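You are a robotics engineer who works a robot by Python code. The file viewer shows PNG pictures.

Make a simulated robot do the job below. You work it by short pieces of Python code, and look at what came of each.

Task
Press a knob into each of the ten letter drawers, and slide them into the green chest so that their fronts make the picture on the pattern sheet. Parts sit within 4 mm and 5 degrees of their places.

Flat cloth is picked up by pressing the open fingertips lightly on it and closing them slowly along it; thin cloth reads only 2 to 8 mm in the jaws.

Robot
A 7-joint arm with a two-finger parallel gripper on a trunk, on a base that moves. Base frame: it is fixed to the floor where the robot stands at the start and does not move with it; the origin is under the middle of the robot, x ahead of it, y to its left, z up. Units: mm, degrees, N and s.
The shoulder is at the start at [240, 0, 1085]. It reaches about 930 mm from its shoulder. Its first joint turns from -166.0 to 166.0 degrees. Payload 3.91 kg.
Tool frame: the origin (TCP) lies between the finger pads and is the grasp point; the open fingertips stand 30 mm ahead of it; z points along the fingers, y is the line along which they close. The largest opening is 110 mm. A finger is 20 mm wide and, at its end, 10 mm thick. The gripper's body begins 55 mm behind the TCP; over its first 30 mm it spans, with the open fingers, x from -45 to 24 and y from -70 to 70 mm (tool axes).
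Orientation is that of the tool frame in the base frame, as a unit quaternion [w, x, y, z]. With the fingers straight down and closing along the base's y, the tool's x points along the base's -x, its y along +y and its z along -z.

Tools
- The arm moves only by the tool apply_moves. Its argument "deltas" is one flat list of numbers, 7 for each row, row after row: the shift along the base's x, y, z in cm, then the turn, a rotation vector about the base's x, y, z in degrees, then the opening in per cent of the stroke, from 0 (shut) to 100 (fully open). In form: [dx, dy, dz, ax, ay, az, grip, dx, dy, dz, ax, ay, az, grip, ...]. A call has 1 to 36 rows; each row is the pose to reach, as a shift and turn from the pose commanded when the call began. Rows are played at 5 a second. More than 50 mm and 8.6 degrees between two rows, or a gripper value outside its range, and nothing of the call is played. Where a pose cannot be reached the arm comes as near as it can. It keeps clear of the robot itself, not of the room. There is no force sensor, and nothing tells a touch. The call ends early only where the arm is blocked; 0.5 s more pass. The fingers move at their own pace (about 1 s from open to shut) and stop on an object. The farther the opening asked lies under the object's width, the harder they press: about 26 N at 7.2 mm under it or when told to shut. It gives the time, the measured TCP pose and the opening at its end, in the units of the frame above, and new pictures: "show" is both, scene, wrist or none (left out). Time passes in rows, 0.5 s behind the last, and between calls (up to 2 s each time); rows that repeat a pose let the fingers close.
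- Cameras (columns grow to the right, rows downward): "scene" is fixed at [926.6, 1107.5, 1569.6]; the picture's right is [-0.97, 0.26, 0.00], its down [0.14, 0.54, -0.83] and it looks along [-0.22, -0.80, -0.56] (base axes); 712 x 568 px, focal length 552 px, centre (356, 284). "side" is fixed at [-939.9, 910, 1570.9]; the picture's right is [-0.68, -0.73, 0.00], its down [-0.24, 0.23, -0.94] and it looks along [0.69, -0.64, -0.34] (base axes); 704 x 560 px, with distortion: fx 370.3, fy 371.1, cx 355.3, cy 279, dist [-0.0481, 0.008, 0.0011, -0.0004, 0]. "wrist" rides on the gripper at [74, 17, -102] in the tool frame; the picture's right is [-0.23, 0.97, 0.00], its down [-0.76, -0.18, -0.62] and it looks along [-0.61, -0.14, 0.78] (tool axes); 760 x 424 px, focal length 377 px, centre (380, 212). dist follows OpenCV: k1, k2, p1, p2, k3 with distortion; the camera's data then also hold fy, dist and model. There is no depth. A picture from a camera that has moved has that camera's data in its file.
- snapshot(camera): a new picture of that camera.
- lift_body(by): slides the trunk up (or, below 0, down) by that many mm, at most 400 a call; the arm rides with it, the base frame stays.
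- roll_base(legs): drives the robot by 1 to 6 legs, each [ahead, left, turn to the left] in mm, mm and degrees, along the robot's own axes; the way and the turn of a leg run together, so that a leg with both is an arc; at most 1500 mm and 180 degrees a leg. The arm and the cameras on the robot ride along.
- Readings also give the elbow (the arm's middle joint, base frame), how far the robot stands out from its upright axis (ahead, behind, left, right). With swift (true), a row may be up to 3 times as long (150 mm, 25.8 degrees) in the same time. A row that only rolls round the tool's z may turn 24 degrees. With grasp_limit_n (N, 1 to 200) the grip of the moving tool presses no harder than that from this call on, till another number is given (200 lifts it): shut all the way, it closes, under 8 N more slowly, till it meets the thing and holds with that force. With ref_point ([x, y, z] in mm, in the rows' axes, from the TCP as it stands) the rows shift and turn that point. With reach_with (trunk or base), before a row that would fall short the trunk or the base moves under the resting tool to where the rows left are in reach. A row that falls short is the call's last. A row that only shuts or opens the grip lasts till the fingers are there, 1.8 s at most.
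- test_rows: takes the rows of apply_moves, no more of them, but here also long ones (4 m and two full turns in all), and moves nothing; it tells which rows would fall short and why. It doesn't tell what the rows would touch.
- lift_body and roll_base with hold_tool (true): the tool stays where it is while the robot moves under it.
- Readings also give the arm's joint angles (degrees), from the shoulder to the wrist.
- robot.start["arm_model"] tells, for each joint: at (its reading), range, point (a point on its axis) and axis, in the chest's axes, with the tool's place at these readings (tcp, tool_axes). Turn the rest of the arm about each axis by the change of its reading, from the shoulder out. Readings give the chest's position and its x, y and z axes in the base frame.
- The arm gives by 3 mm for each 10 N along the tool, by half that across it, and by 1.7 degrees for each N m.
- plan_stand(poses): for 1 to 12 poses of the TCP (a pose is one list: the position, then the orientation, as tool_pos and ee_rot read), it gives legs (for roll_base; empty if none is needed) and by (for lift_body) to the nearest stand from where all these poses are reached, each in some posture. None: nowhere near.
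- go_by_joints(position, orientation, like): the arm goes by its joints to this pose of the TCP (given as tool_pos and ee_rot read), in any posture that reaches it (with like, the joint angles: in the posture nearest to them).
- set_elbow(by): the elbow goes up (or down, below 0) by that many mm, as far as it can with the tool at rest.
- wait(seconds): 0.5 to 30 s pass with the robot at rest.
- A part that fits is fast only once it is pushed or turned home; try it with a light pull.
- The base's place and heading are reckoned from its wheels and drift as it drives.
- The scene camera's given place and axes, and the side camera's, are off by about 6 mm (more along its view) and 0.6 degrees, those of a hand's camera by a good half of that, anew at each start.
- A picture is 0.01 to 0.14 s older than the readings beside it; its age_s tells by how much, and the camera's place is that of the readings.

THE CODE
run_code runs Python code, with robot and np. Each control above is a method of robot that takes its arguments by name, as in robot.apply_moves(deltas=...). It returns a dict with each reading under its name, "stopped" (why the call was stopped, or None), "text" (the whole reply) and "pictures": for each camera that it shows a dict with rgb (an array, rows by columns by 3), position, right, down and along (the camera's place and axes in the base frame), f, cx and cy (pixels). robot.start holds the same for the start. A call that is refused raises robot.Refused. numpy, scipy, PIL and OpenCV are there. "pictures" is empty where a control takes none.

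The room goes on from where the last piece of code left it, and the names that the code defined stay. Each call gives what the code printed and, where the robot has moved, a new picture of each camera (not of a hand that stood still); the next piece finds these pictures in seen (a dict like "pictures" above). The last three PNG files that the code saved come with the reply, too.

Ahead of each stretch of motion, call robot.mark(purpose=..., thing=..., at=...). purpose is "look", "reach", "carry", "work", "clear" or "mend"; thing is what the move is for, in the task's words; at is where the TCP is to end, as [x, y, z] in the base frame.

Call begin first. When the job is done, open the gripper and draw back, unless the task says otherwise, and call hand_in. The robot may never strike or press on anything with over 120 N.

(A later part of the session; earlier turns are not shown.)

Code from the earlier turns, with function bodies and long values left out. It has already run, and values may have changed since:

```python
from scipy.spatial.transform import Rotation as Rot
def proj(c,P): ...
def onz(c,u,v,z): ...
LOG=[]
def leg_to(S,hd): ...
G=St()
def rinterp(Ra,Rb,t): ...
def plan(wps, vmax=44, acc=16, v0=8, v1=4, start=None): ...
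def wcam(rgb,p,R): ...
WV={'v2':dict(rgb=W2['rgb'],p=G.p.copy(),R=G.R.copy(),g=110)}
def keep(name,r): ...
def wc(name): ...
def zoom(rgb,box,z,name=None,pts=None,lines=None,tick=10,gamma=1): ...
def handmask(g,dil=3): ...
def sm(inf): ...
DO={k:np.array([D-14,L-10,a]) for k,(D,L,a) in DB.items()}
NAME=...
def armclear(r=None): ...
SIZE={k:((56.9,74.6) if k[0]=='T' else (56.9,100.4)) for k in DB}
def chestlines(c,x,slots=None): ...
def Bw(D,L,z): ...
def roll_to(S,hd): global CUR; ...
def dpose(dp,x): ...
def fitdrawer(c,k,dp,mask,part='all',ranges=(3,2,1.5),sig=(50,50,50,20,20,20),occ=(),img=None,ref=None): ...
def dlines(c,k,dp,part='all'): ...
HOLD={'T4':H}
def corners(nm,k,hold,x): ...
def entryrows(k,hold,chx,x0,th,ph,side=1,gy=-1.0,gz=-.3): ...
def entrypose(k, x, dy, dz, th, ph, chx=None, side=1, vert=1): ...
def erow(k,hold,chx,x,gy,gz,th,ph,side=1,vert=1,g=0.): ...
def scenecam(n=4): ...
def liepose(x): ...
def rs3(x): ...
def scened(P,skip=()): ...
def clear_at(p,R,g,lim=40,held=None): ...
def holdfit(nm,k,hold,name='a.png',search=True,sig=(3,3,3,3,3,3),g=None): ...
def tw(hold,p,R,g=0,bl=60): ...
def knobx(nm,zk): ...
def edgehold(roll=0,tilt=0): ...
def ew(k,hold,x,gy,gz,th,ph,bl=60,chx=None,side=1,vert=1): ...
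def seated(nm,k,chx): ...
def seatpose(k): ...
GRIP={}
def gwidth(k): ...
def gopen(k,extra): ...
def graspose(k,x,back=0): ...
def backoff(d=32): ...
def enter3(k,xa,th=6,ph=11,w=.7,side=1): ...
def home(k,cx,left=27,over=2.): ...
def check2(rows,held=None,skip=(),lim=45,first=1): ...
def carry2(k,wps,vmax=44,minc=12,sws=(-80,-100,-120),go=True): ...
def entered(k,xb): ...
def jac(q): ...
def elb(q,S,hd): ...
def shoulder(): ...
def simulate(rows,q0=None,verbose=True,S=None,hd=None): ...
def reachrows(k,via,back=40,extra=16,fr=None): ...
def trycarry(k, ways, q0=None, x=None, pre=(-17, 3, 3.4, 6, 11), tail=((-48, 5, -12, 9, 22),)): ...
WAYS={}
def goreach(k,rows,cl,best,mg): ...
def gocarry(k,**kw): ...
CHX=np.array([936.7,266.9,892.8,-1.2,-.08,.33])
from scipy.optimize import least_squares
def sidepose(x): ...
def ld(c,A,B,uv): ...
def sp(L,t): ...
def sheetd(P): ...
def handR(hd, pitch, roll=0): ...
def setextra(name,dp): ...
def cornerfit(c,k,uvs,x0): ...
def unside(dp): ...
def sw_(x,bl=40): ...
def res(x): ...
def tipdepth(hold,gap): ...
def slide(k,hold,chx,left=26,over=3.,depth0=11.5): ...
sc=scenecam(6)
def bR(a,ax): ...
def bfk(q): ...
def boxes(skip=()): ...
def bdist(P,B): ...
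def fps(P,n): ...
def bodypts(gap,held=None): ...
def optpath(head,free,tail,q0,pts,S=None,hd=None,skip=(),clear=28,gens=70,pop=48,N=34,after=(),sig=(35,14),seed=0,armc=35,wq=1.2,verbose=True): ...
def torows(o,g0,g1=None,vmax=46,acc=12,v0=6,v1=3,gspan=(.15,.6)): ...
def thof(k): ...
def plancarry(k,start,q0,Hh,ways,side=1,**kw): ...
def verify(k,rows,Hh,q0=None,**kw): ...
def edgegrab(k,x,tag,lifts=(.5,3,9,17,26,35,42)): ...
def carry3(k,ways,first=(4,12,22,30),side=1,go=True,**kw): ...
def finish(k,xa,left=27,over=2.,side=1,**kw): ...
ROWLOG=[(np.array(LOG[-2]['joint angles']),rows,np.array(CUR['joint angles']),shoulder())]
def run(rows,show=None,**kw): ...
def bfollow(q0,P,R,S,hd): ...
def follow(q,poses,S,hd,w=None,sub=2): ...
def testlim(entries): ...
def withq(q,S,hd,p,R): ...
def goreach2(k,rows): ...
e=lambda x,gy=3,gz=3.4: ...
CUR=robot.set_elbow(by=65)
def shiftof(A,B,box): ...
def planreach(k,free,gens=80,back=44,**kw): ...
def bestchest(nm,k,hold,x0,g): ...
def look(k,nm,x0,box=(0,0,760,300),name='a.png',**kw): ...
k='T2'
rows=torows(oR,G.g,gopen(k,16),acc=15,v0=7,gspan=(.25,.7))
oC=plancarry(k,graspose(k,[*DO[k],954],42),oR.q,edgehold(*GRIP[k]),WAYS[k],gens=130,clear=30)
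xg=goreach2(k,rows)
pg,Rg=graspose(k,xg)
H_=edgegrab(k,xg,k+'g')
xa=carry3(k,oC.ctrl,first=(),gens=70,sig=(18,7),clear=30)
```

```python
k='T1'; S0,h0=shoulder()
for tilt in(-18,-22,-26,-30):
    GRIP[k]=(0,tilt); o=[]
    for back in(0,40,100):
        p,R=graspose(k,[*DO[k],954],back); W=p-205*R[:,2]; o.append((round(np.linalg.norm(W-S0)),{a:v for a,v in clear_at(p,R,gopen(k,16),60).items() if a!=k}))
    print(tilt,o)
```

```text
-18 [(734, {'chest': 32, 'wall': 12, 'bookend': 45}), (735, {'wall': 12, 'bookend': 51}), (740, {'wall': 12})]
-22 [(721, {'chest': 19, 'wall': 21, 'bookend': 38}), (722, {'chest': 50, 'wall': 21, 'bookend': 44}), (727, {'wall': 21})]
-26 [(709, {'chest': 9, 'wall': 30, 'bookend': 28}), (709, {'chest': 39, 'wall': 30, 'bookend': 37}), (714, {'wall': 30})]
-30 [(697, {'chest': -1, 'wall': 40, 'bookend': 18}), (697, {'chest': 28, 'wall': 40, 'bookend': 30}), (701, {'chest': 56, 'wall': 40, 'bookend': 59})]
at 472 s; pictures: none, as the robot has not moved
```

```python
GRIP[k]=(0,-21)
print(sorted({(round(r_['robot x, y, heading'][0]),round(r_['robot x, y, heading'][1]),round(r_['robot x, y, heading'][2])) for r_ in LOG if 'robot x, y, heading' in r_}))
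S1=np.array([518,10,S0[2]]); print(leg_to(S1[:2],h0))
bo=backoff(40); p1=np.array([842,306,1098.]); R1=handR(-1,14)
rows=plan([(bo[0],G.R,G.g,25),(p1,R1,G.g)],vmax=30,acc=9,v0=6,v1=4); print(len(rows),check2(rows,first=2)); Q,_,_=simulate(rows)
q=Q[-1]
for t_ in np.linspace(0,1,7)[1:]: q=follow(q,[(p1,R1)],S0+(S1-S0)*t_,h0)[-1]
print(q.round())
ph_,Rg=graspose(k,[*DO[k],954],40)
oR=optpath([(p1,R1)],[(np.array(p_,float),rinterp(R1,Rg,f_)) for p_,f_ in(((860,306,1160),.15),((980,310,1190),.45),((1130,310,1170),.8))],[(ph_+[0,0,70],Rg),(ph_+[0,0,25],Rg),(ph_,Rg)],q,bodypts(90),S=S1,hd=h0,after=[graspose(k,[*DO[k],954])],gens=80,armc=42)
WAYS[k]=[((1165,313,1170),8,80),((1010,335,1250),5,55),((830,370,1240),0,28),((755,395,1120),-6,14)]
oC=plancarry(k,graspose(k,[*DO[k],954],42),oR.q,edgehold(*GRIP[k]),WAYS[k],gens=110,clear=30,S=S1,hd=h0); rowsC=torows(oC,0.,acc=10,v0=5); verify(k,rowsC,edgehold(*GRIP[k]),oR.q,S=S1,hd=h0);
Hn=edgehold(*GRIP[k]); tl=entryrows(k,Hn,CHX,-17,8,11); print(check2(tl)); 
gs=(G.p,G.R,G.g); G.p,G.R,G.g=tl[-1]; sl=slide(k,Hn,CHX,31,2); G.p,G.R,G.g=gs; print(check2(sl)); simulate(tl+sl,oC.q,S=S1,hd=h0);
```

```text
[(-6, 0, 0), (372, -53, 46), (407, -227, 60)]
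([92.40842232278816, 79.31242928991179, 7.105427357601002e-15], array([ 384.51, -107.26,    0.  ]))
8 {'chest': (26, 2), 'in M2': (35, 2), 'in T3': (24, 2), 'in M1': (35, 2), 'in T2': (19, 2)}
 arm {'up': ('table', 261, 0), 'el': ('table', 247, 0), 'fo': ('table', 142, 0), 'self': ('', 72, 7)} margins [ 83.  40.  58.  32. 109.  90. 112.] step 7 end q [-81.  84.  88. 115.  53.  25.  43.] elbow [ 306.  179. 1124.]
[-86. 103.  98. 138.  57.  -1.  30.]
{'len': 431, 'short': -3.3, 'arm': 34, 'self': 62, 'mg': array([ 78.,   8.,  38.,   9.,  88.,  51., 142.]), 'qend': array([ -6., 103., 107.,  61.,  74.,  61., -11.]), 'qlast': array([ -6., 100., 109.,  61.,  76.,  58., -12.]), 'f': 714}
{'len': 613, 'short': 0.1, 'arm': 30, 'self': 47, 'mg': array([73., 15., 40., 25., 90., 54., 92.]), 'qend': array([-89.,  40.,  78., 113.,  54.,  50.,  66.]), 'qlast': array([-71.,  28.,  75., 109.,  57.,  33.,  80.]), 'f': 899}
19 {'wall': (23, 1), 'chest': (8, 18), 'bookend': (43, 7), 'in T2': (19, 18), 'in M1': (19, 18), 'in M2': (42, 18)}
 arm {'up': ('chest', 189, 0), 'el': ('chest', 166, 0), 'fo': ('chest', 76, 0), 'self': ('', 46, 15)} margins [ 73.  15.  40.  25.  90.  54. 106.] step 10 end q [-89.  40.  78. 113.  54.  50.  66.] elbow [365. 194. 891.]
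{'table': (42, 9)}
{'table': (40, 1), 'chest': (5, 17), 'in T2': (2, 17), 'in M1': (26, 17), 'in M2': (34, 6)}
 arm {'up': ('table', 145, 27), 'el': ('table', 127, 27), 'fo': ('table', 32, 27), 'self': ('', 54, 0)} margins [ 73.  83.  64.  32. 106.  66.  93.] step 4 end q [-76.  27.  77. 110.  58.  35.  79.] elbow [447. 169. 846.]
at 472 s; pictures: none, as the robot has not moved
```

```python
p1=np.array([842,296,1092.]); R1=handR(-8,16)
rows=plan([(bo[0],G.R,G.g,25),(p1,R1,G.g)],vmax=30,acc=9,v0=6,v1=4); print(len(rows),check2(rows,first=2)); simulate(rows)
robot.mark(purpose='clear',thing='drawer '+NAME['T2'],at=Bw(*p1).tolist())
r=run(rows,'wrist'); keep('V1',r); xv1=bestchest('V1',None,None,CHX,r['grip_width']); print(xv1)
robot.mark(purpose='reach',thing='drawer '+NAME[k],at=Bw(*graspose(k,[*DO[k],954])[0]).tolist())
r=roll_to(S1[:2],h0); print(shoulder())
r=robot.snapshot(camera='wrist'); WV['V2']=dict(rgb=r['pictures']['wrist']['rgb'],p=G.p.copy(),R=G.R.copy(),g=CUR['grip_width'],r=CUR)
c=wc('V2'); zoom(c['rgb'],(0,0,760,300),2,'b.png',lines=chestlines(c,CHX),tick=0,gamma=.9)
c=wc('V1'); zoom(c['rgb'],(0,0,760,300),2,'a.png',tick=0)
```

```text
8 {'chest': (28, 2), 'in M2': (39, 2), 'in T3': (28, 2), 'in M1': (38, 2), 'in T2': (21, 2)}
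 arm {'up': ('table', 261, 0), 'el': ('table', 248, 0), 'fo': ('table', 142, 0), 'self': ('', 73, 2)} margins [ 84.  44.  59.  34. 109.  80. 112.] step 6 end q [-80.  80.  86. 112.  51.  35.  48.] elbow [ 317.  183. 1104.]
t 474.3 n 8 stopped None cmd [ 842.  296. 1092.] err [-2.55 -0.01 -0.9 ] rot [-0.22 -0.03  0.44] grip 56.2 elbow [ 316.  185. 1104.] sz 1163.0 q [-80, 80, 86, 113, 51, 34, 48]
[(204, [938.0, 268.6, 890.6]), (206, [938.0, 268.6, 890.6]), (309, [937.5, 268.6, 893.4])]
[937.53 268.55 893.37  -0.86   0.23   0.66]
stopped None [ 386.3 -105.2   60.1] wanted [ 384.51 -107.26    0.  ] G [ 843.96  419.48 1092.  ] err [ 0.1  -1.63 -0.7 ] [-0.22 -0.03  0.44]
(array([ 517.26,    7.98, 1163.07]), 49.400000000000006)
at 476 s; pictures: scene, wrist, side, b.png, a.png
```

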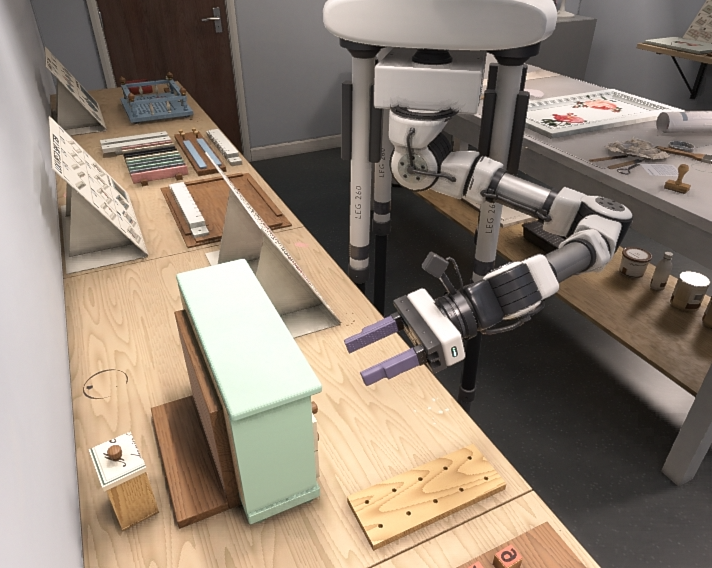

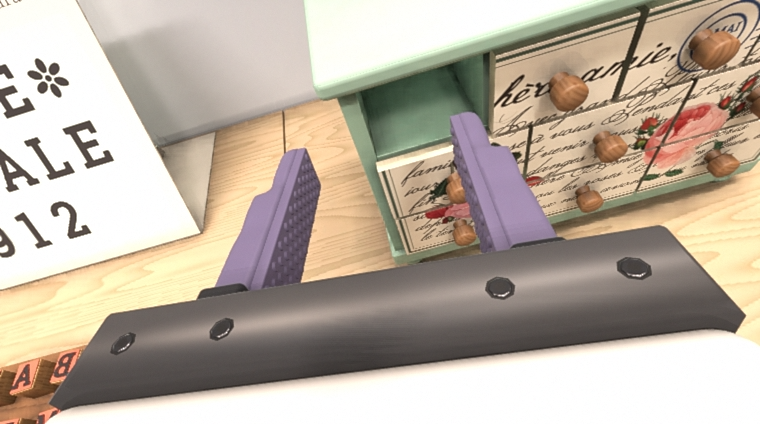

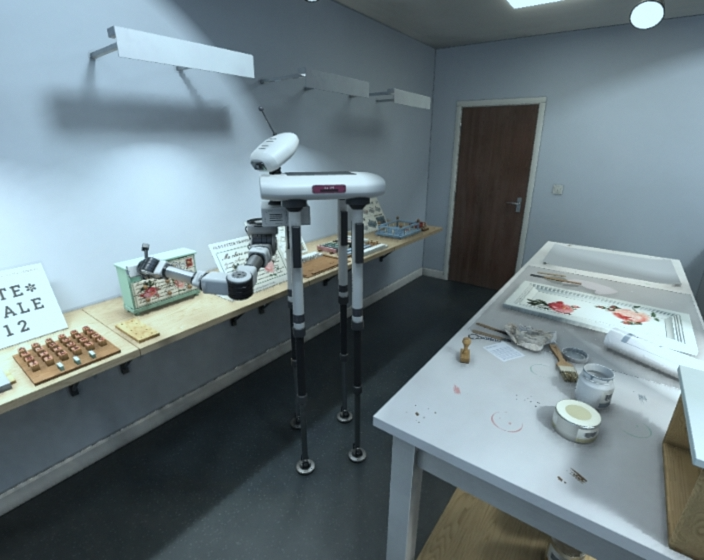

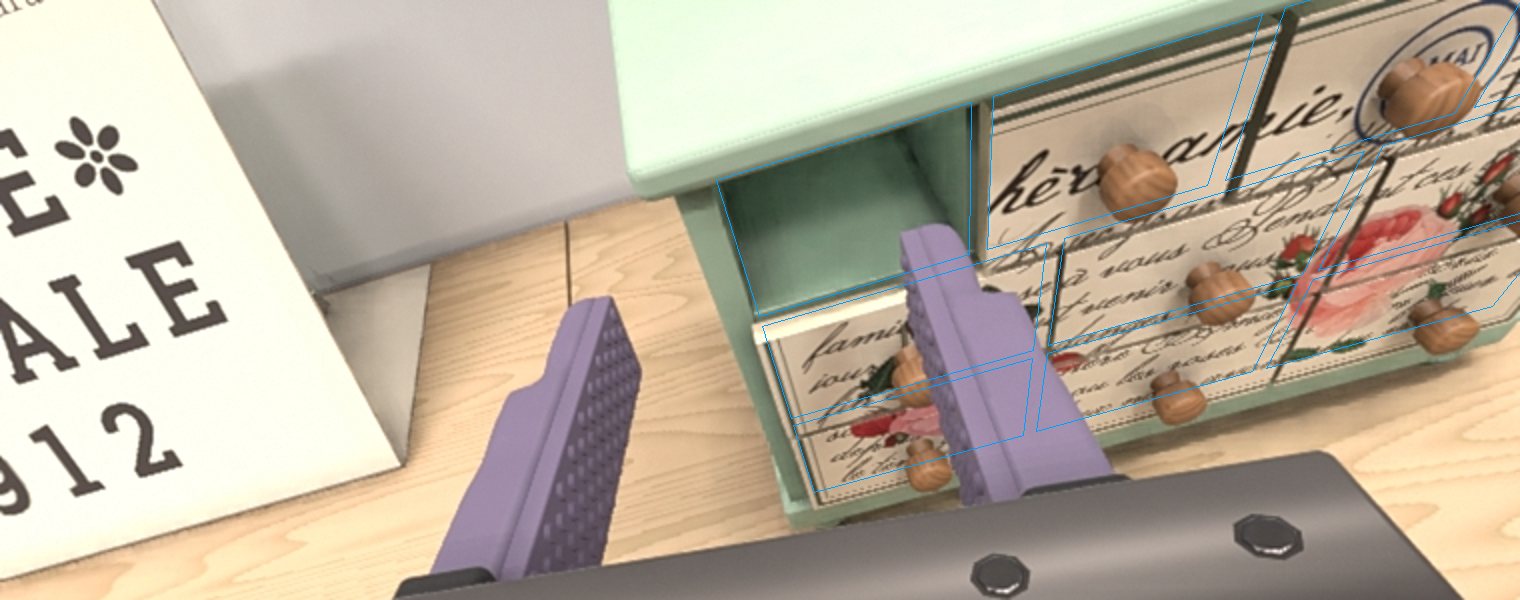

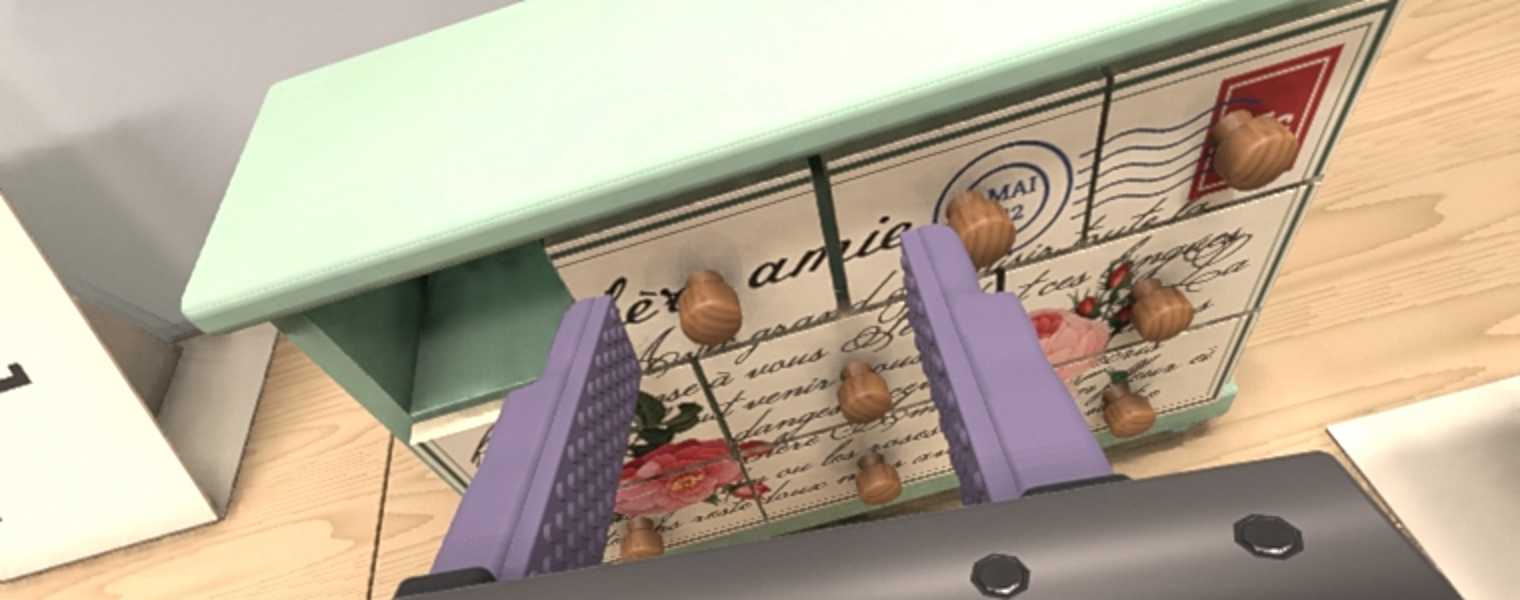

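```python
xv2=bestchest('V2',None,None,xv1,WV['V2']['g']); print(xv2, xv2-xv1)
c=wc('V2'); print(onz(c,202,232,851),onz(c,215,133,851),onz(c,0,289,851))
zoom(c['rgb'],(300,0,760,280),3.2,'b.png',lines=chestlines(c,xv2),tick=0,gamma=.9)
ph_,Rg=graspose(k,[*DO[k],954],40)
oR=optpath([(G.p,G.R)],[(np.array(p_,float),rinterp(G.R,Rg,f_)) for p_,f_ in(((865,410,1150),.15),((980,370,1190),.45),((1130,320,1170),.8))],[(ph_+[0,0,70],Rg),(ph_+[0,0,25],Rg),(ph_,Rg)],np.array(CUR['joint angles']),bodypts(90),after=[graspose(k,[*DO[k],954])],gens=90,armc=42)
rows=torows(oR,G.g,gopen(k,16),acc=15,v0=7,gspan=(.2,.7)); print(len(rows),check2(rows,first=1)); simulate(rows+[graspose(k,[*DO[k],954])+(0,)]); print(clear_at(*graspose(k,[*DO[k],954]),80))
```

```text
[(298, [935.9, 268.2, 894.1]), (290, [935.8, 268.3, 894.0]), (212, [935.7, 268.5, 898.4])]
[935.88 268.25 894.13  -1.46   0.05   0.09] [-1.65 -0.3   0.76 -0.6  -0.18 -0.57]
[1069.76  661.44  851.  ] [1258.56  656.64  851.  ] [1079.06  947.63  851.  ]
{'len': 445, 'short': -3.3, 'arm': 35, 'self': 79, 'mg': array([ 84.,  12.,  35.,  35.,  91.,  53., 123.]), 'qend': array([ -5., 104., 110.,  60.,  71.,  60., -10.]), 'qlast': array([ -5., 101., 112.,  60.,  73.,  57., -11.]), 'f': 709}
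14 {'chest': (22, 2), 'wall': (19, 13), 'T1': (17, 13)}
 arm {'up': ('chest', 177, 14), 'el': ('chest', 154, 14), 'fo': ('chest', 35, 14), 'self': ('', 78, 0)} margins [ 85.  11.  33.  35.  93.  54. 124.] step 10 end q [ -5. 102. 114.  60.  71.  55. -10.] elbow [ 752.  276. 1226.]
{'chest': 22, 'wall': 19, 'T1': 7}
at 476 s; pictures: b.png
```

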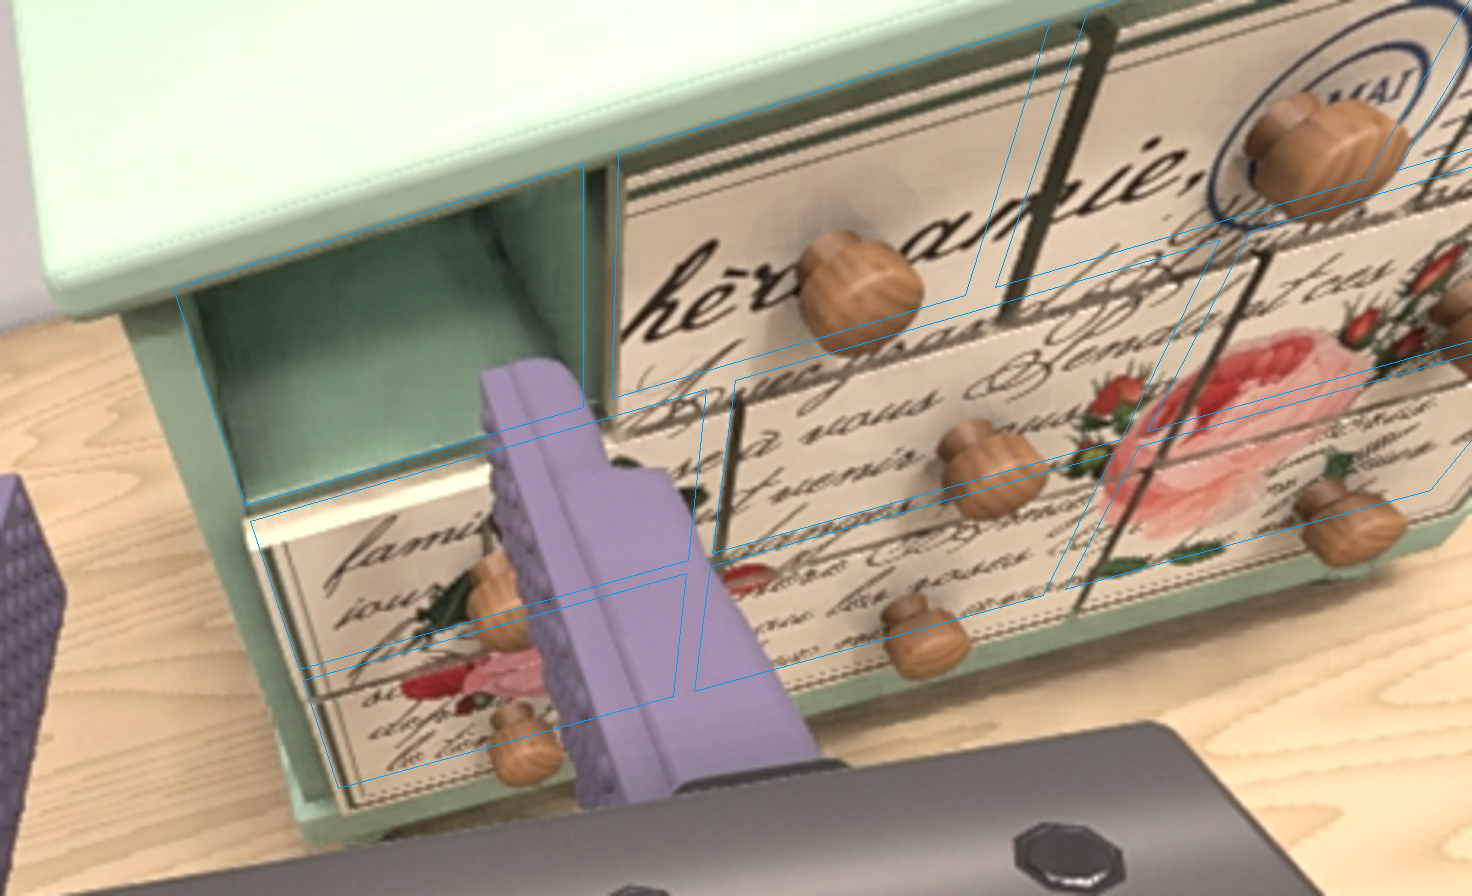

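```python
xg=goreach2(k,rows); testlim(ROWLOG[-1:])
pg,Rg=graspose(k,xg); simulate(plan([(pg,Rg,G.g)])); print(clear_at(pg,Rg,G.g))
```

```text
arm {'up': ('chest', 192, 13), 'el': ('chest', 169, 13), 'fo': ('chest', 72, 13), 'self': ('', 78, 0)} margins [ 85.  11.  35.  35.  95.  54. 124.] step 10 end q [ -5. 105. 112.  60.  69.  59. -10.] elbow [ 749.  274. 1246.]
14 {'chest': (22, 2), 'wall': (19, 13), 'T1': (17, 13)}
t 479.0 n 14 stopped None cmd [1178.1   312.29 1002.14] err [0.75 0.37 0.66] rot [ 0.24 -0.03  0.29] grip 90.4 elbow [ 749.  275. 1244.] sz 1164.0 q [-5, 105, 111, 60, 71, 59, -11]
({'upper': ('chest', 191), 'elbow': ('chest', 164), 'fore': ('chest', 69)}, 'swivel', -65, 'dist', 659, array([ 517.,    7., 1164.]))
T1 seen [1183.7   311.98    7.4   954.41] tilt [-0.01  0.17] {'n': 107, 'N': 108, 'med': 0.21, 'inl': 99}
    [ 0.  1.  2. -1. -2. -1.  1.]
 arm {'up': ('chest', 174, 3), 'el': ('chest', 151, 3), 'fo': ('chest', 35, 3), 'self': ('', 184, 0)} margins [159.  20.  35.  58.  92.  56. 162.] step 1 end q [ -5. 101. 112.  60.  72.  56. -10.] elbow [ 752.  276. 1222.]
{'chest': 23, 'wall': 18, 'T1': 7}
at 479 s; pictures: scene, wrist, side, a.png
```

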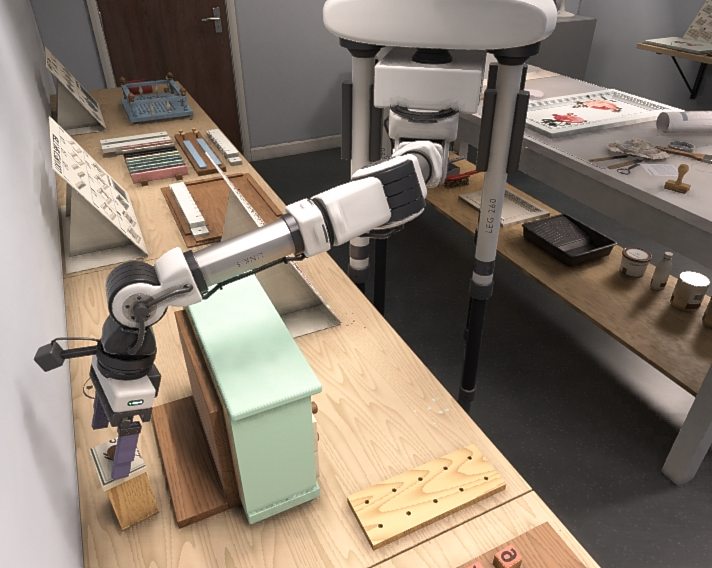

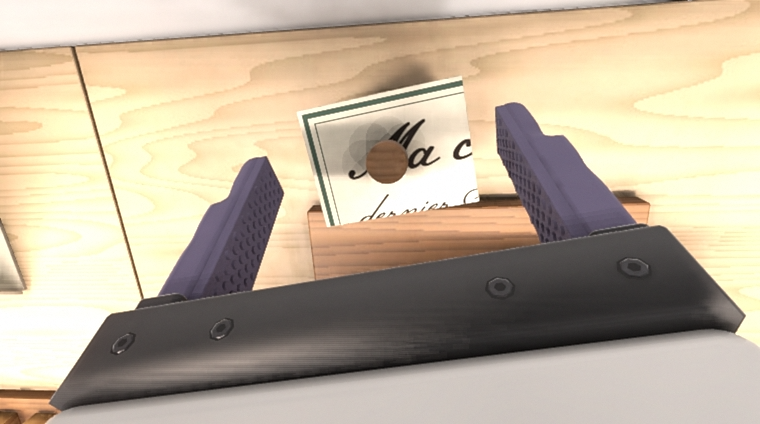

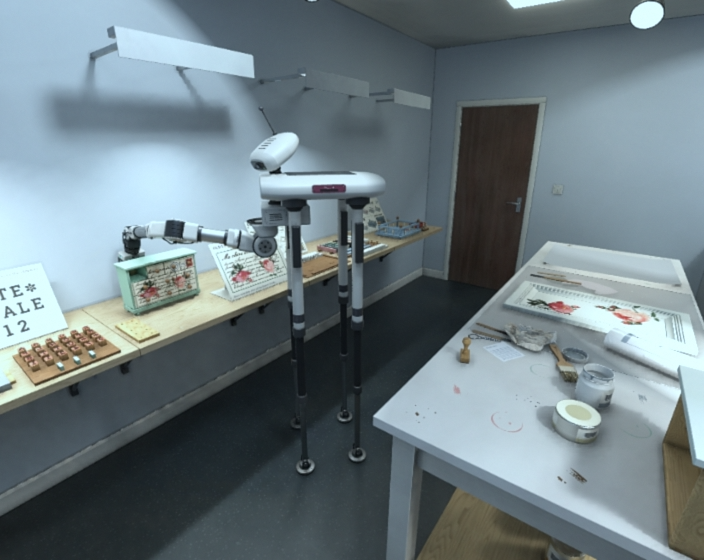

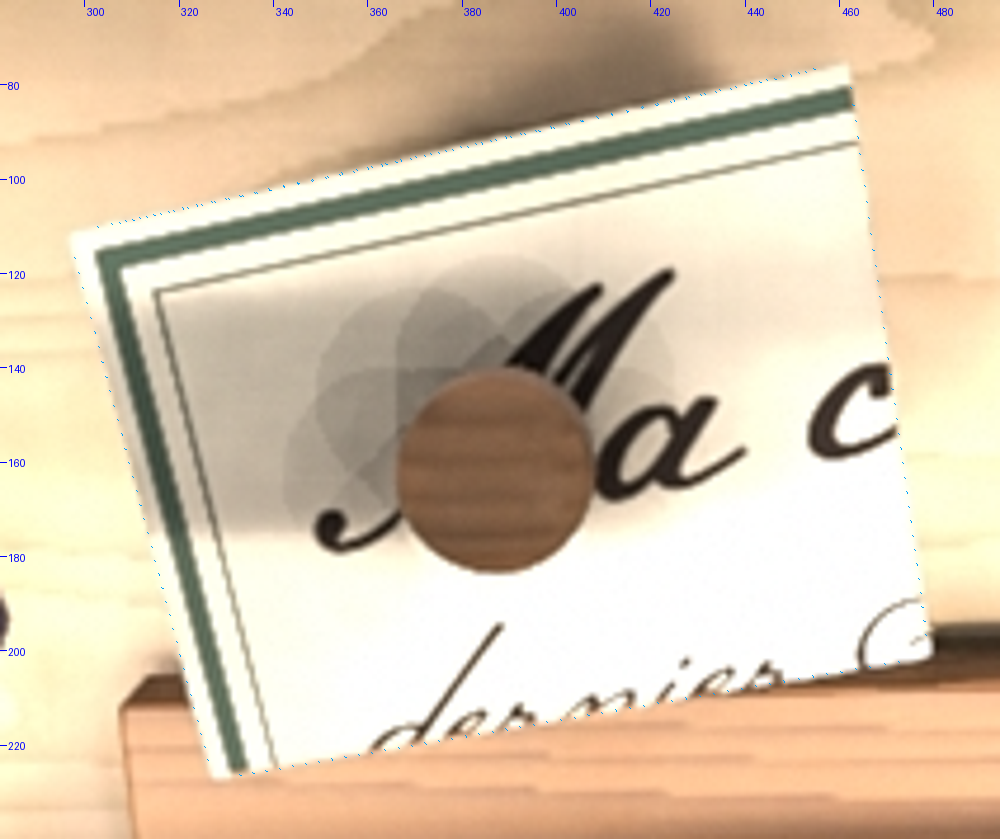

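```python
c=wc(k+'h'); print(onz(c,380,28,849),c['position'])
H_=edgegrab(k,xg,k+'g'); print(np.degrees(Rot.from_matrix(H_[1]@edgehold(0,0)[1].T).as_rotvec()))
```

```text
[1253.56  319.23  849.  ] [1212.39  300.16 1127.56]
t 483.0 n 14 stopped None cmd [1179.08  311.38 1004.34] err [-0.27 -1.66 -0.14] rot [ 0.3  -0.15  0.45] grip 74.3 elbow [ 749.  275. 1244.] sz 1164.0 q [-5, 105, 110, 61, 71, 59, -11]
T1 in hand [2.04 1.57 9.03] moved [ 0.61  1.57 -0.23] turned [-0.87  0.32 -0.38] {'n': 79, 'N': 108, 'med': 0.15, 'inl': 76}
[ -0.93 -20.68  -0.21]
at 483 s; pictures: scene, wrist, side, c.png
```

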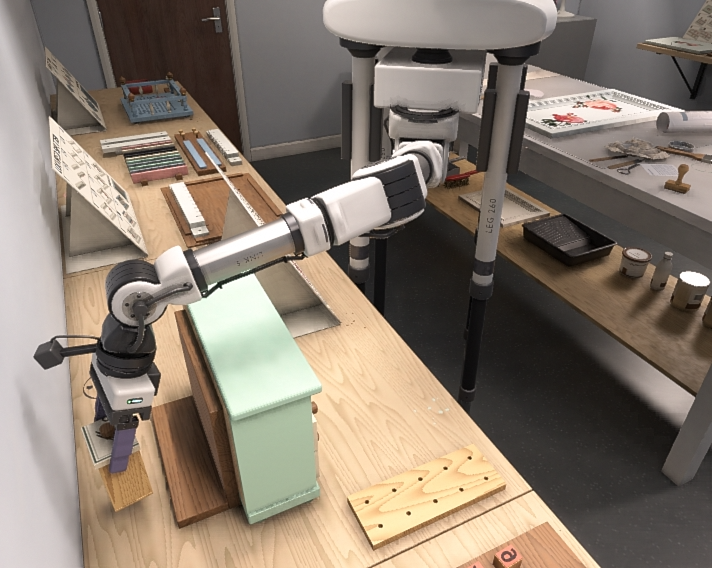

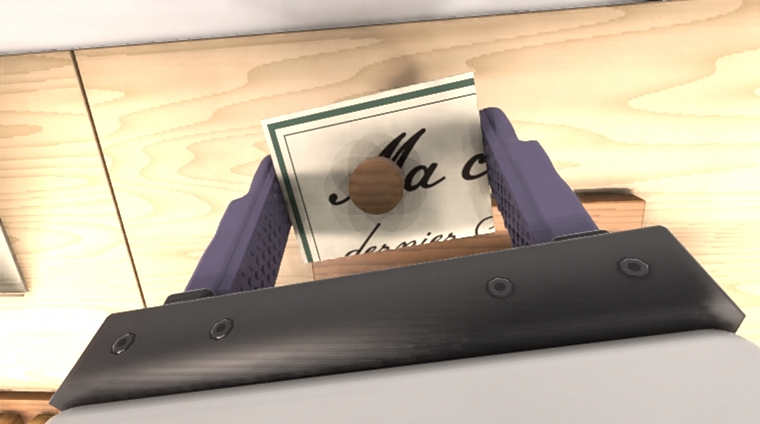

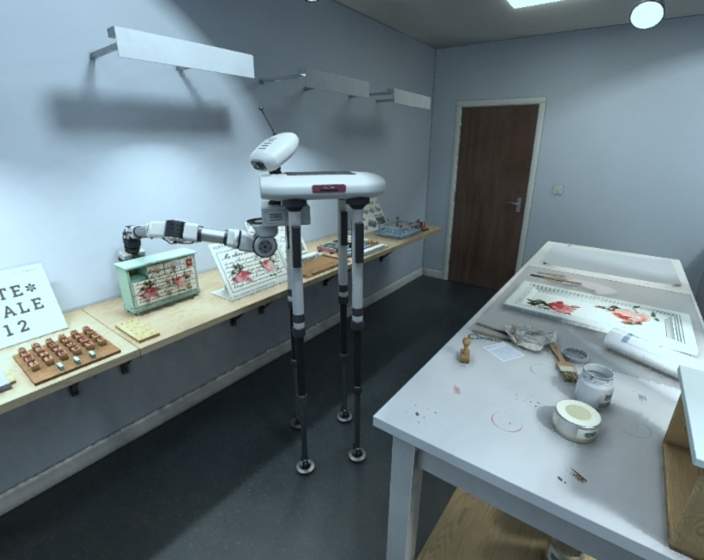

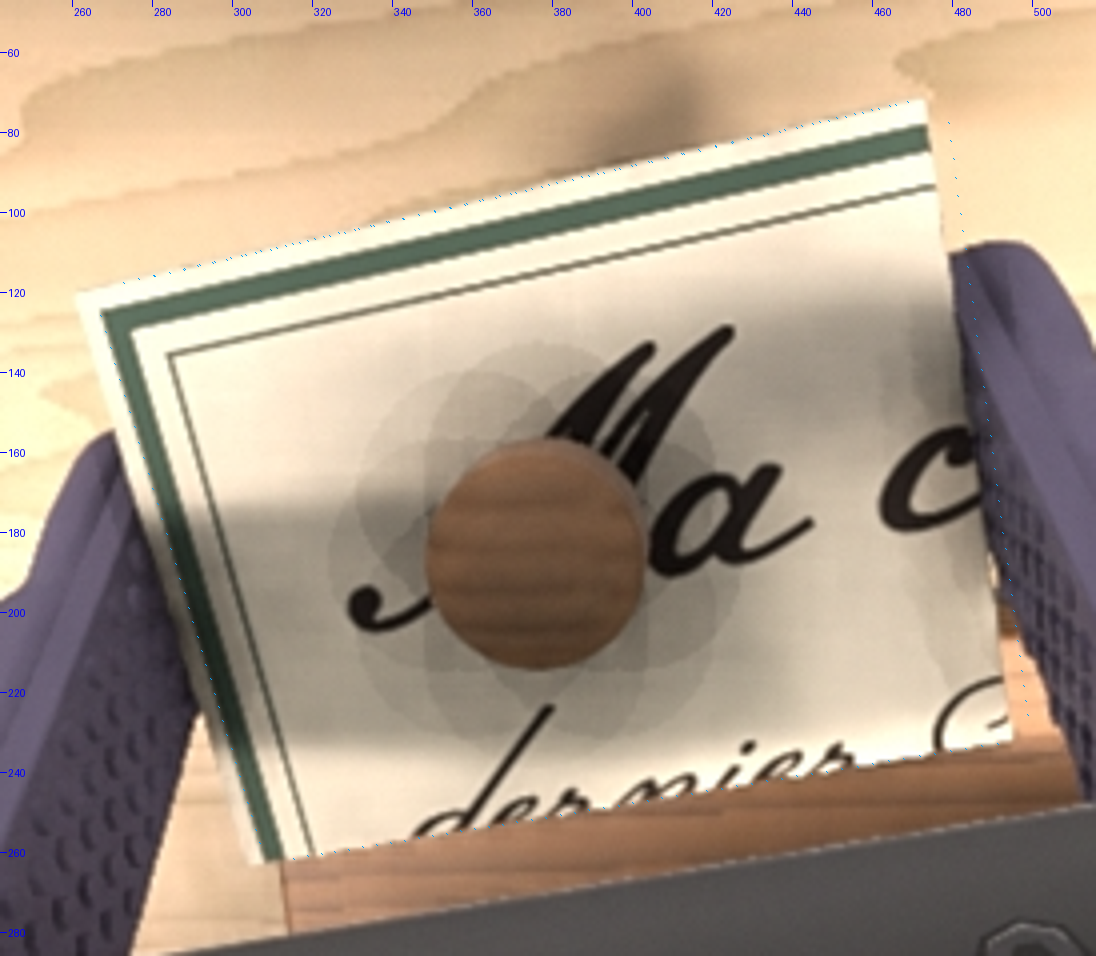

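```python
c=wcam(WV[k+'g']['rgb'],np.zeros(3),np.eye(3)); Hn=edgehold(*GRIP[k]); hh,ww=SIZE[k]
C4=np.array([[hh/2,ww/2,0],[hh/2,-ww/2,0],[-hh/2,-ww/2,0],[-hh/2,ww/2,0]]); uv=np.array([(261,120),(473.5,71.5),(495,232),(304.5,263)])
s=least_squares(lambda x:np.r_[(proj(c,C4@dpose(Hn,x)[1].T+dpose(Hn,x)[0])-uv).ravel()/.5,x[3:]/.5],np.zeros(6)); print(s.x,s.fun.round(1))
dp,inf=fitdrawer(c,k,dpose(Hn,s.x),handmask(74,4),ranges=(1.5,1.5),sig=(2,2,2,.3,.3,.5)); print(dp[0],np.degrees(Rot.from_matrix(dp[1]@Hn[1].T).as_rotvec()),sm(inf))
HOLD[k]=dp; zoom(c['rgb'],(240,50,520,290),4,'a.png',lines=dlines(c,k,dp),tick=0)
o=carry3(k,oC.ctrl,first=(),gens=80,sig=(18,7),clear=30,go=False)
```

```text
[ 0.58  0.09 -0.05 -0.33  0.21  0.01] [ 0.3 -0.3 -0.1  0.1 -0.  -0.4 -0.2  0.6 -0.7  0.4  0. ]
[ 2.05 -0.09  8.99] [-0.48  0.41 -0.21] {'n': 82, 'N': 108, 'med': 0.25, 'inl': 76}
{'len': 615, 'short': 0.1, 'arm': 34, 'self': 47, 'mg': array([73., 15., 37., 27., 93., 55., 92.]), 'qend': array([-89.,  41.,  80., 113.,  53.,  48.,  67.]), 'qlast': array([-72.,  29.,  76., 109.,  56.,  32.,  80.]), 'f': 875}
20 {'wall': (22, 1), 'chest': (8, 19), 'bookend': (43, 7), 'in T2': (19, 19), 'in M1': (19, 19), 'in M2': (42, 19)}
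 arm {'up': ('chest', 191, 0), 'el': ('chest', 168, 0), 'fo': ('chest', 77, 0), 'self': ('', 46, 16)} margins [ 74.  15.  37.  27.  94.  55. 105.] step 9 end q [-89.  41.  80. 113.  53.  48.  67.] elbow [360. 195. 898.]
at 483 s; pictures: a.png
```

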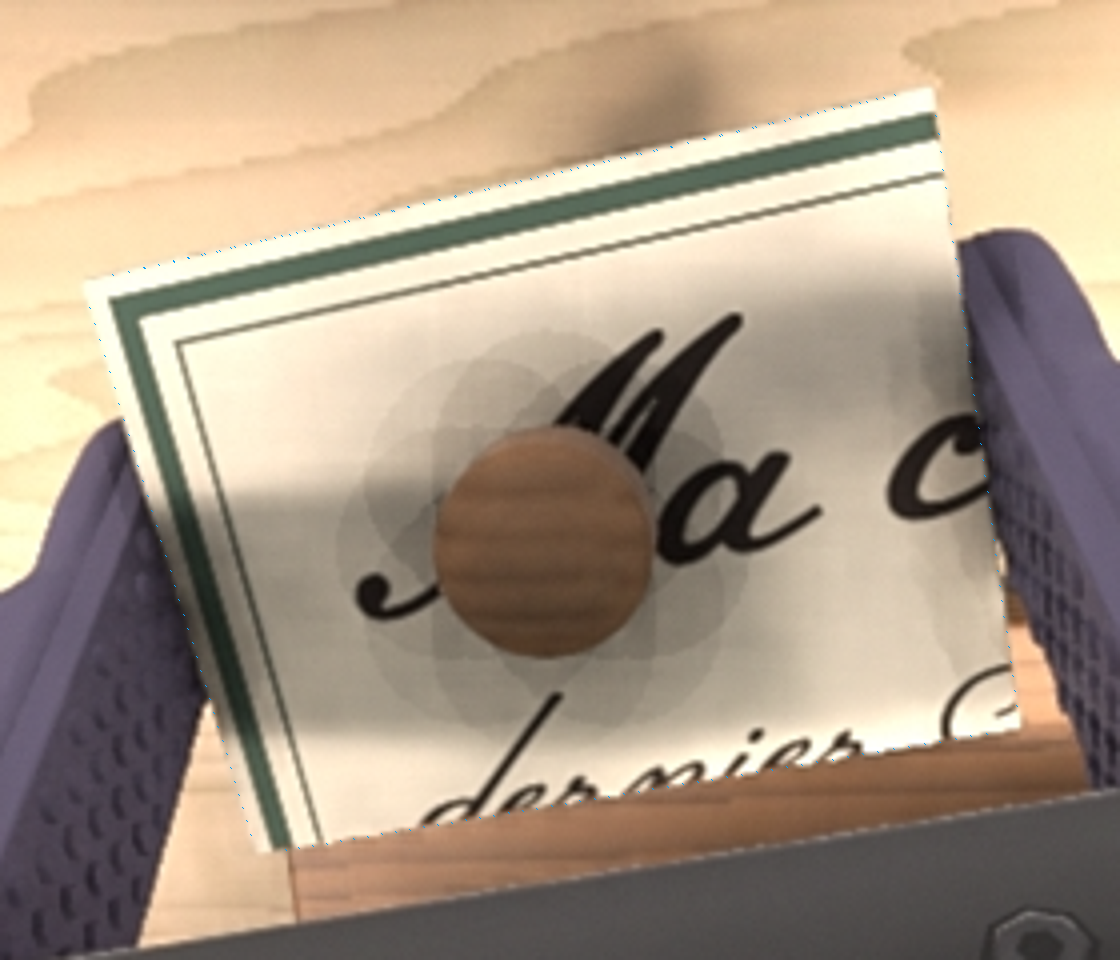

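```python
def look(k,nm,x0,box=(0,0,760,300),name='a.png',**kw):
    c=wcam(WV[nm]['rgb'],np.zeros(3),np.eye(3)); old=HOLD[k]
    dp,inf=fitdrawer(c,k,old,handmask(74,4),ranges=(2,1.5,1.5),sig=(1.5,1.5,1.5,.2,.2,.3)); print('hold',dp[0],dp[0]-old[0],np.degrees(Rot.from_matrix(dp[1]@old[1].T).as_rotvec()),sm(inf)); HOLD[k]=dp
    x=bestchest(nm,k,HOLD[k],x0,gwidth(k)); print('chest',x); corners(nm,k,HOLD[k],x)
    c=wc(nm); v=WV[nm]; zoom(c['rgb'],box,2,'b.png',lines=chestlines(c,x)+dlines(c,k,(v['p']+v['R']@dp[0],v['R']@dp[1])),tick=0,gamma=.8); return x
rowsC=torows(o,0.,acc=10,v0=5); robot.mark(purpose='carry',thing='drawer '+NAME[k],at=Bw(*rowsC[-1][0]).tolist())
r=run(rowsC,'wrist'); keep(k+'a',r); print(armclear()); assert abs(r['grip_width']-gwidth(k))<2
xa=look(k,k+'a',CHX+[0,1,.5,0,0,0])
sc2=scenecam(6); zoom(sc2['rgb'],(290,320,430,450),8,'a.png',lines=dlines(sc2,k,(G.p+G.R@HOLD[k][0],G.R@HOLD[k][1])),tick=0)
```

```text
t 487.3 n 20 stopped None cmd [ 804.45  399.11 1056.12] err [-1.39  1.56 -0.72] rot [-0.51 -0.11  0.26] grip 74.3 elbow [362. 190. 889.] sz 1164.0 q [-89, 40, 80, 114, 54, 48, 66]
({'upper': ('table', 219), 'elbow': ('table', 211), 'fore': ('table', 121)}, 'swivel', -139, 'dist', 455, array([ 517.,    7., 1164.]))
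hold [2.54 0.06 8.66] [ 0.49  0.15 -0.33] [-0.01  0.04  0.07] {'n': 77, 'N': 108, 'med': 0.11, 'inl': 74}
[(189, [941.7, 264.9, 889.6]), (235, [936.9, 268.3, 892.6]), (178, [937.8, 267.6, 895.0])]
chest [936.9  268.34 892.59  -0.85  -0.27   0.76]
  TL depth -16.1 side gap 3.1 vert gap 3.7
  TR depth -26.2 side gap -0.5 vert gap 3.2
  BL depth -26.0 side gap 2.0 vert gap 0.6
  BR depth -36.1 side gap 0.7 vert gap 1.1
  front [-116.96   13.49   19.38] turn [ 0.43 11.09 -8.36]
at 487 s; pictures: scene, wrist, side, b.png, a.png
```

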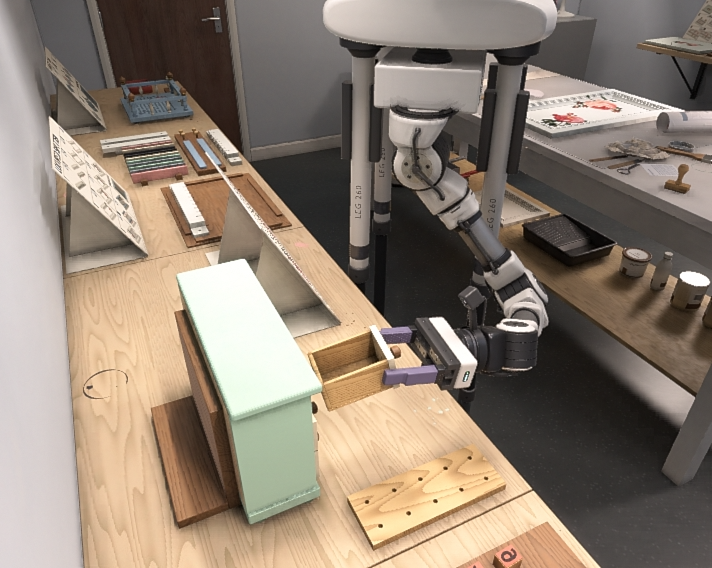

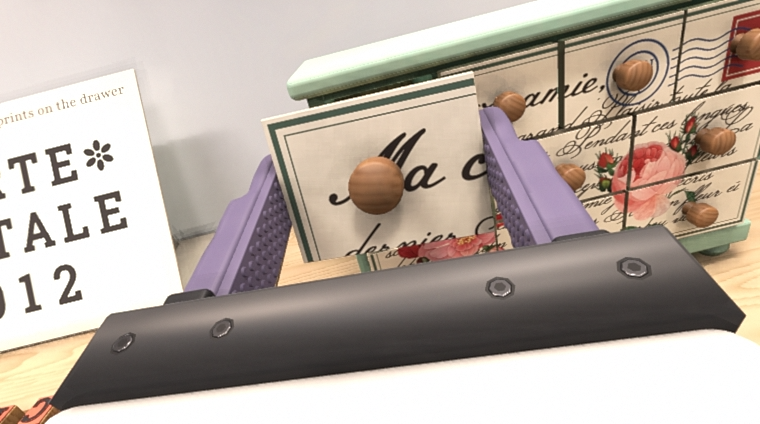

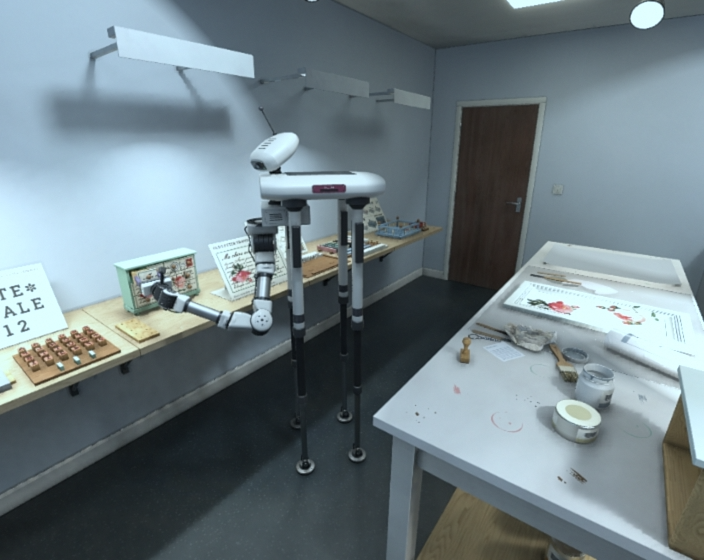

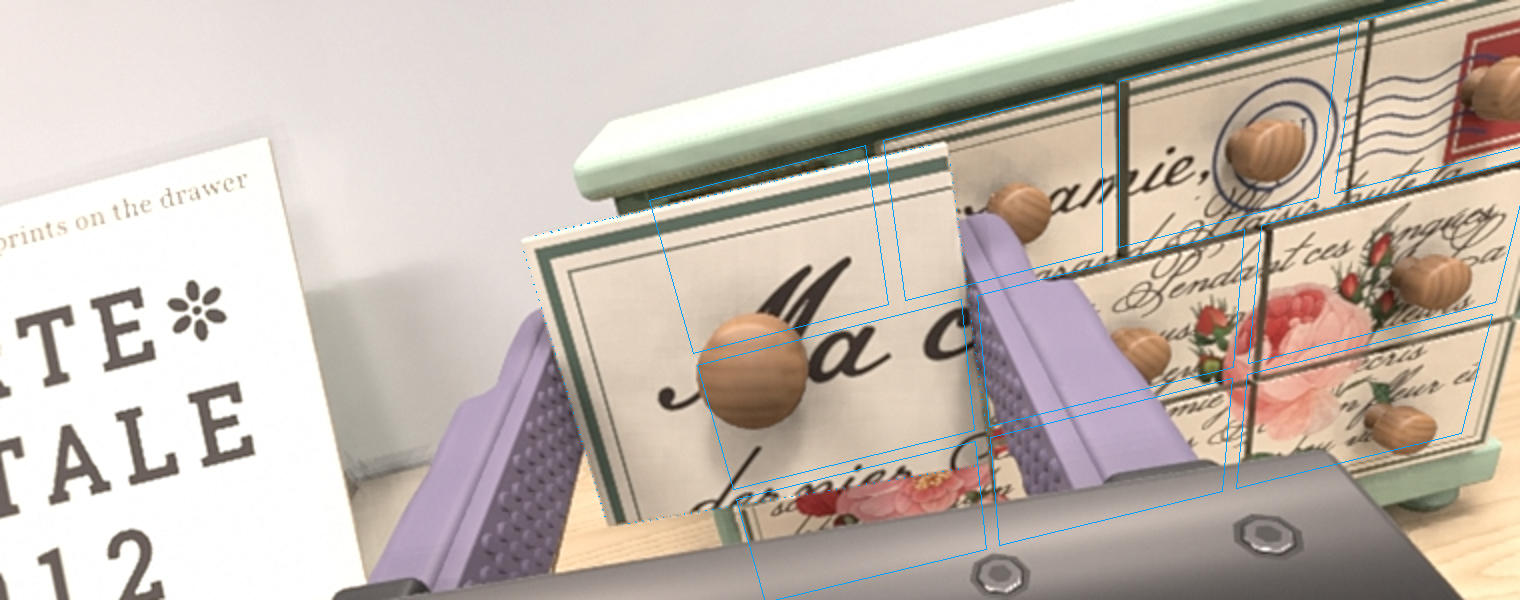

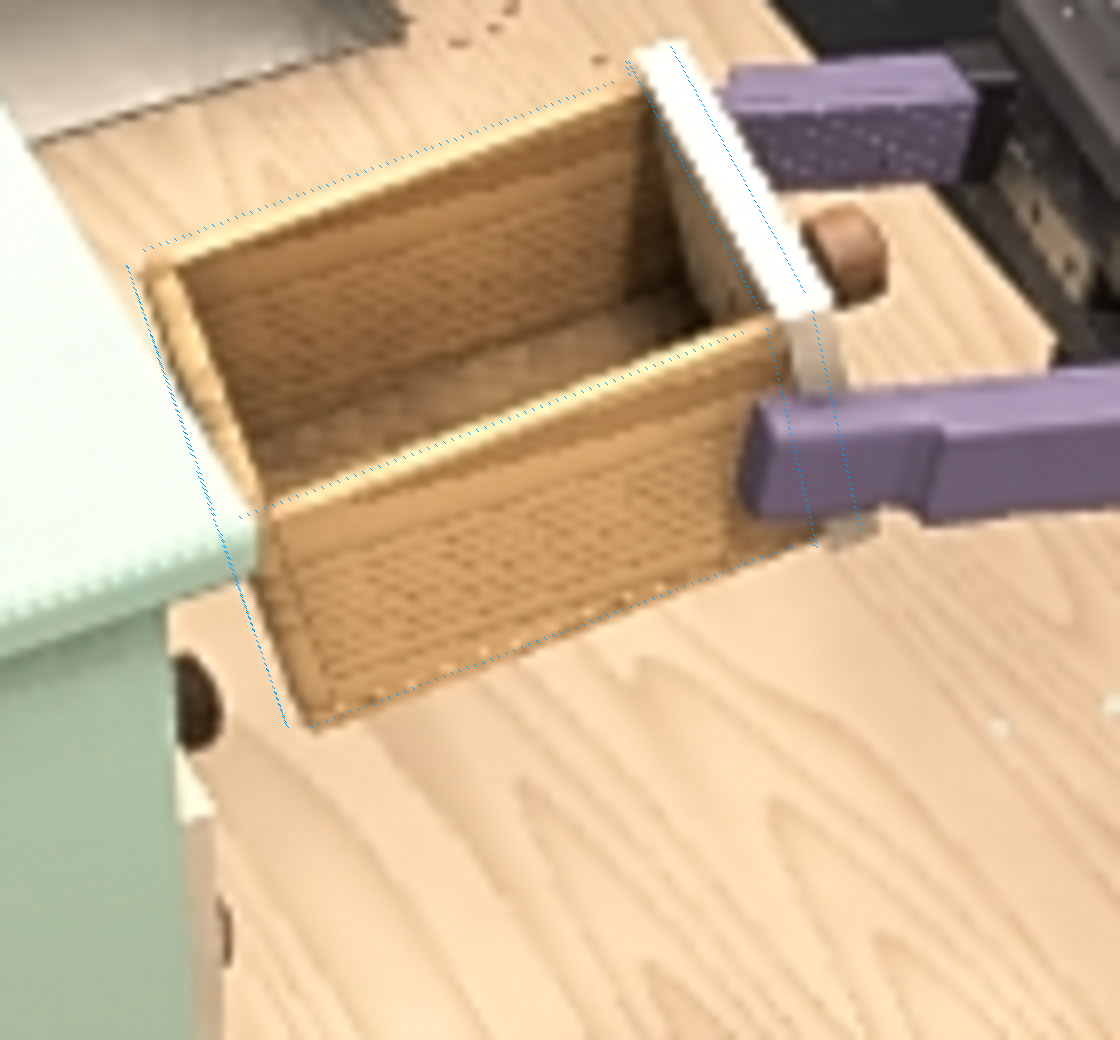

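```python
cx=CHX+(xa-CHX)*.8; rows=entryrows(k,HOLD[k],cx,-17,8,11,gy=-.7,gz=-.1); simulate(rows+slide(k,HOLD[k],cx,31,2)[-1:])
cx,xb=enter3(k,xa+[.5,0,.5,0,0,0],th=8,w=.8); print(entered(k,xb))
sc3=scenecam(6); zoom(sc3['rgb'],(290,320,430,450),8,'a.png',lines=dlines(sc3,k,(G.p+G.R@HOLD[k][0],G.R@HOLD[k][1])),tick=0)
print([shiftof(sc['rgb'],sc3['rgb'],bx) for bx in((222,400,262,428),(240,500,300,530))])
```

```text
arm {'up': ('table', 148, 10), 'el': ('table', 130, 10), 'fo': ('table', 34, 10), 'self': ('', 53, 0)} margins [ 73.  83.  63.  33. 107.  68.  93.] step 14 end q [-76.  28.  78. 110.  57.  34.  79.] elbow [444. 168. 848.]
cx [937.26 268.05 893.03  -0.92  -0.23   0.67] {}
t 489.8 n 10 stopped None cmd [ 840.21  384.23 1036.62] err [-0.84  0.21 -1.12] rot [-0.72 -0.16  0.5 ] grip 74.3 elbow [414. 134. 841.] sz 1165.2 q [-92, 26, 85, 115, 57, 40, 76]
hold [2.6  0.13 8.59] [ 0.05  0.07 -0.07] [-0.02 -0.03 -0.05] {'n': 75, 'N': 108, 'med': 0.12, 'inl': 70}
[(95, [941.0, 266.2, 890.1]), (133, [937.3, 268.8, 892.4]), (102, [935.4, 270.5, 896.4])]
chest [937.34 268.84 892.43  -0.72  -0.27   0.85]
  TL depth 12.0 side gap 1.4 vert gap 1.5
  TR depth 11.7 side gap 0.5 vert gap 1.3
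  BL depth 12.0 side gap 1.6 vert gap 1.8
  BR depth 11.7 side gap 0.3 vert gap 2.1
  front [-82.15  -0.12   1.39] turn [-0.22  0.07 -0.23]
True
[(array([ 0.01, -0.01], dtype=float32), 1.0), (array([-0.04,  0.04], dtype=float32), 0.995)]
at 490 s; pictures: scene, wrist, side, b.png, a.png
```

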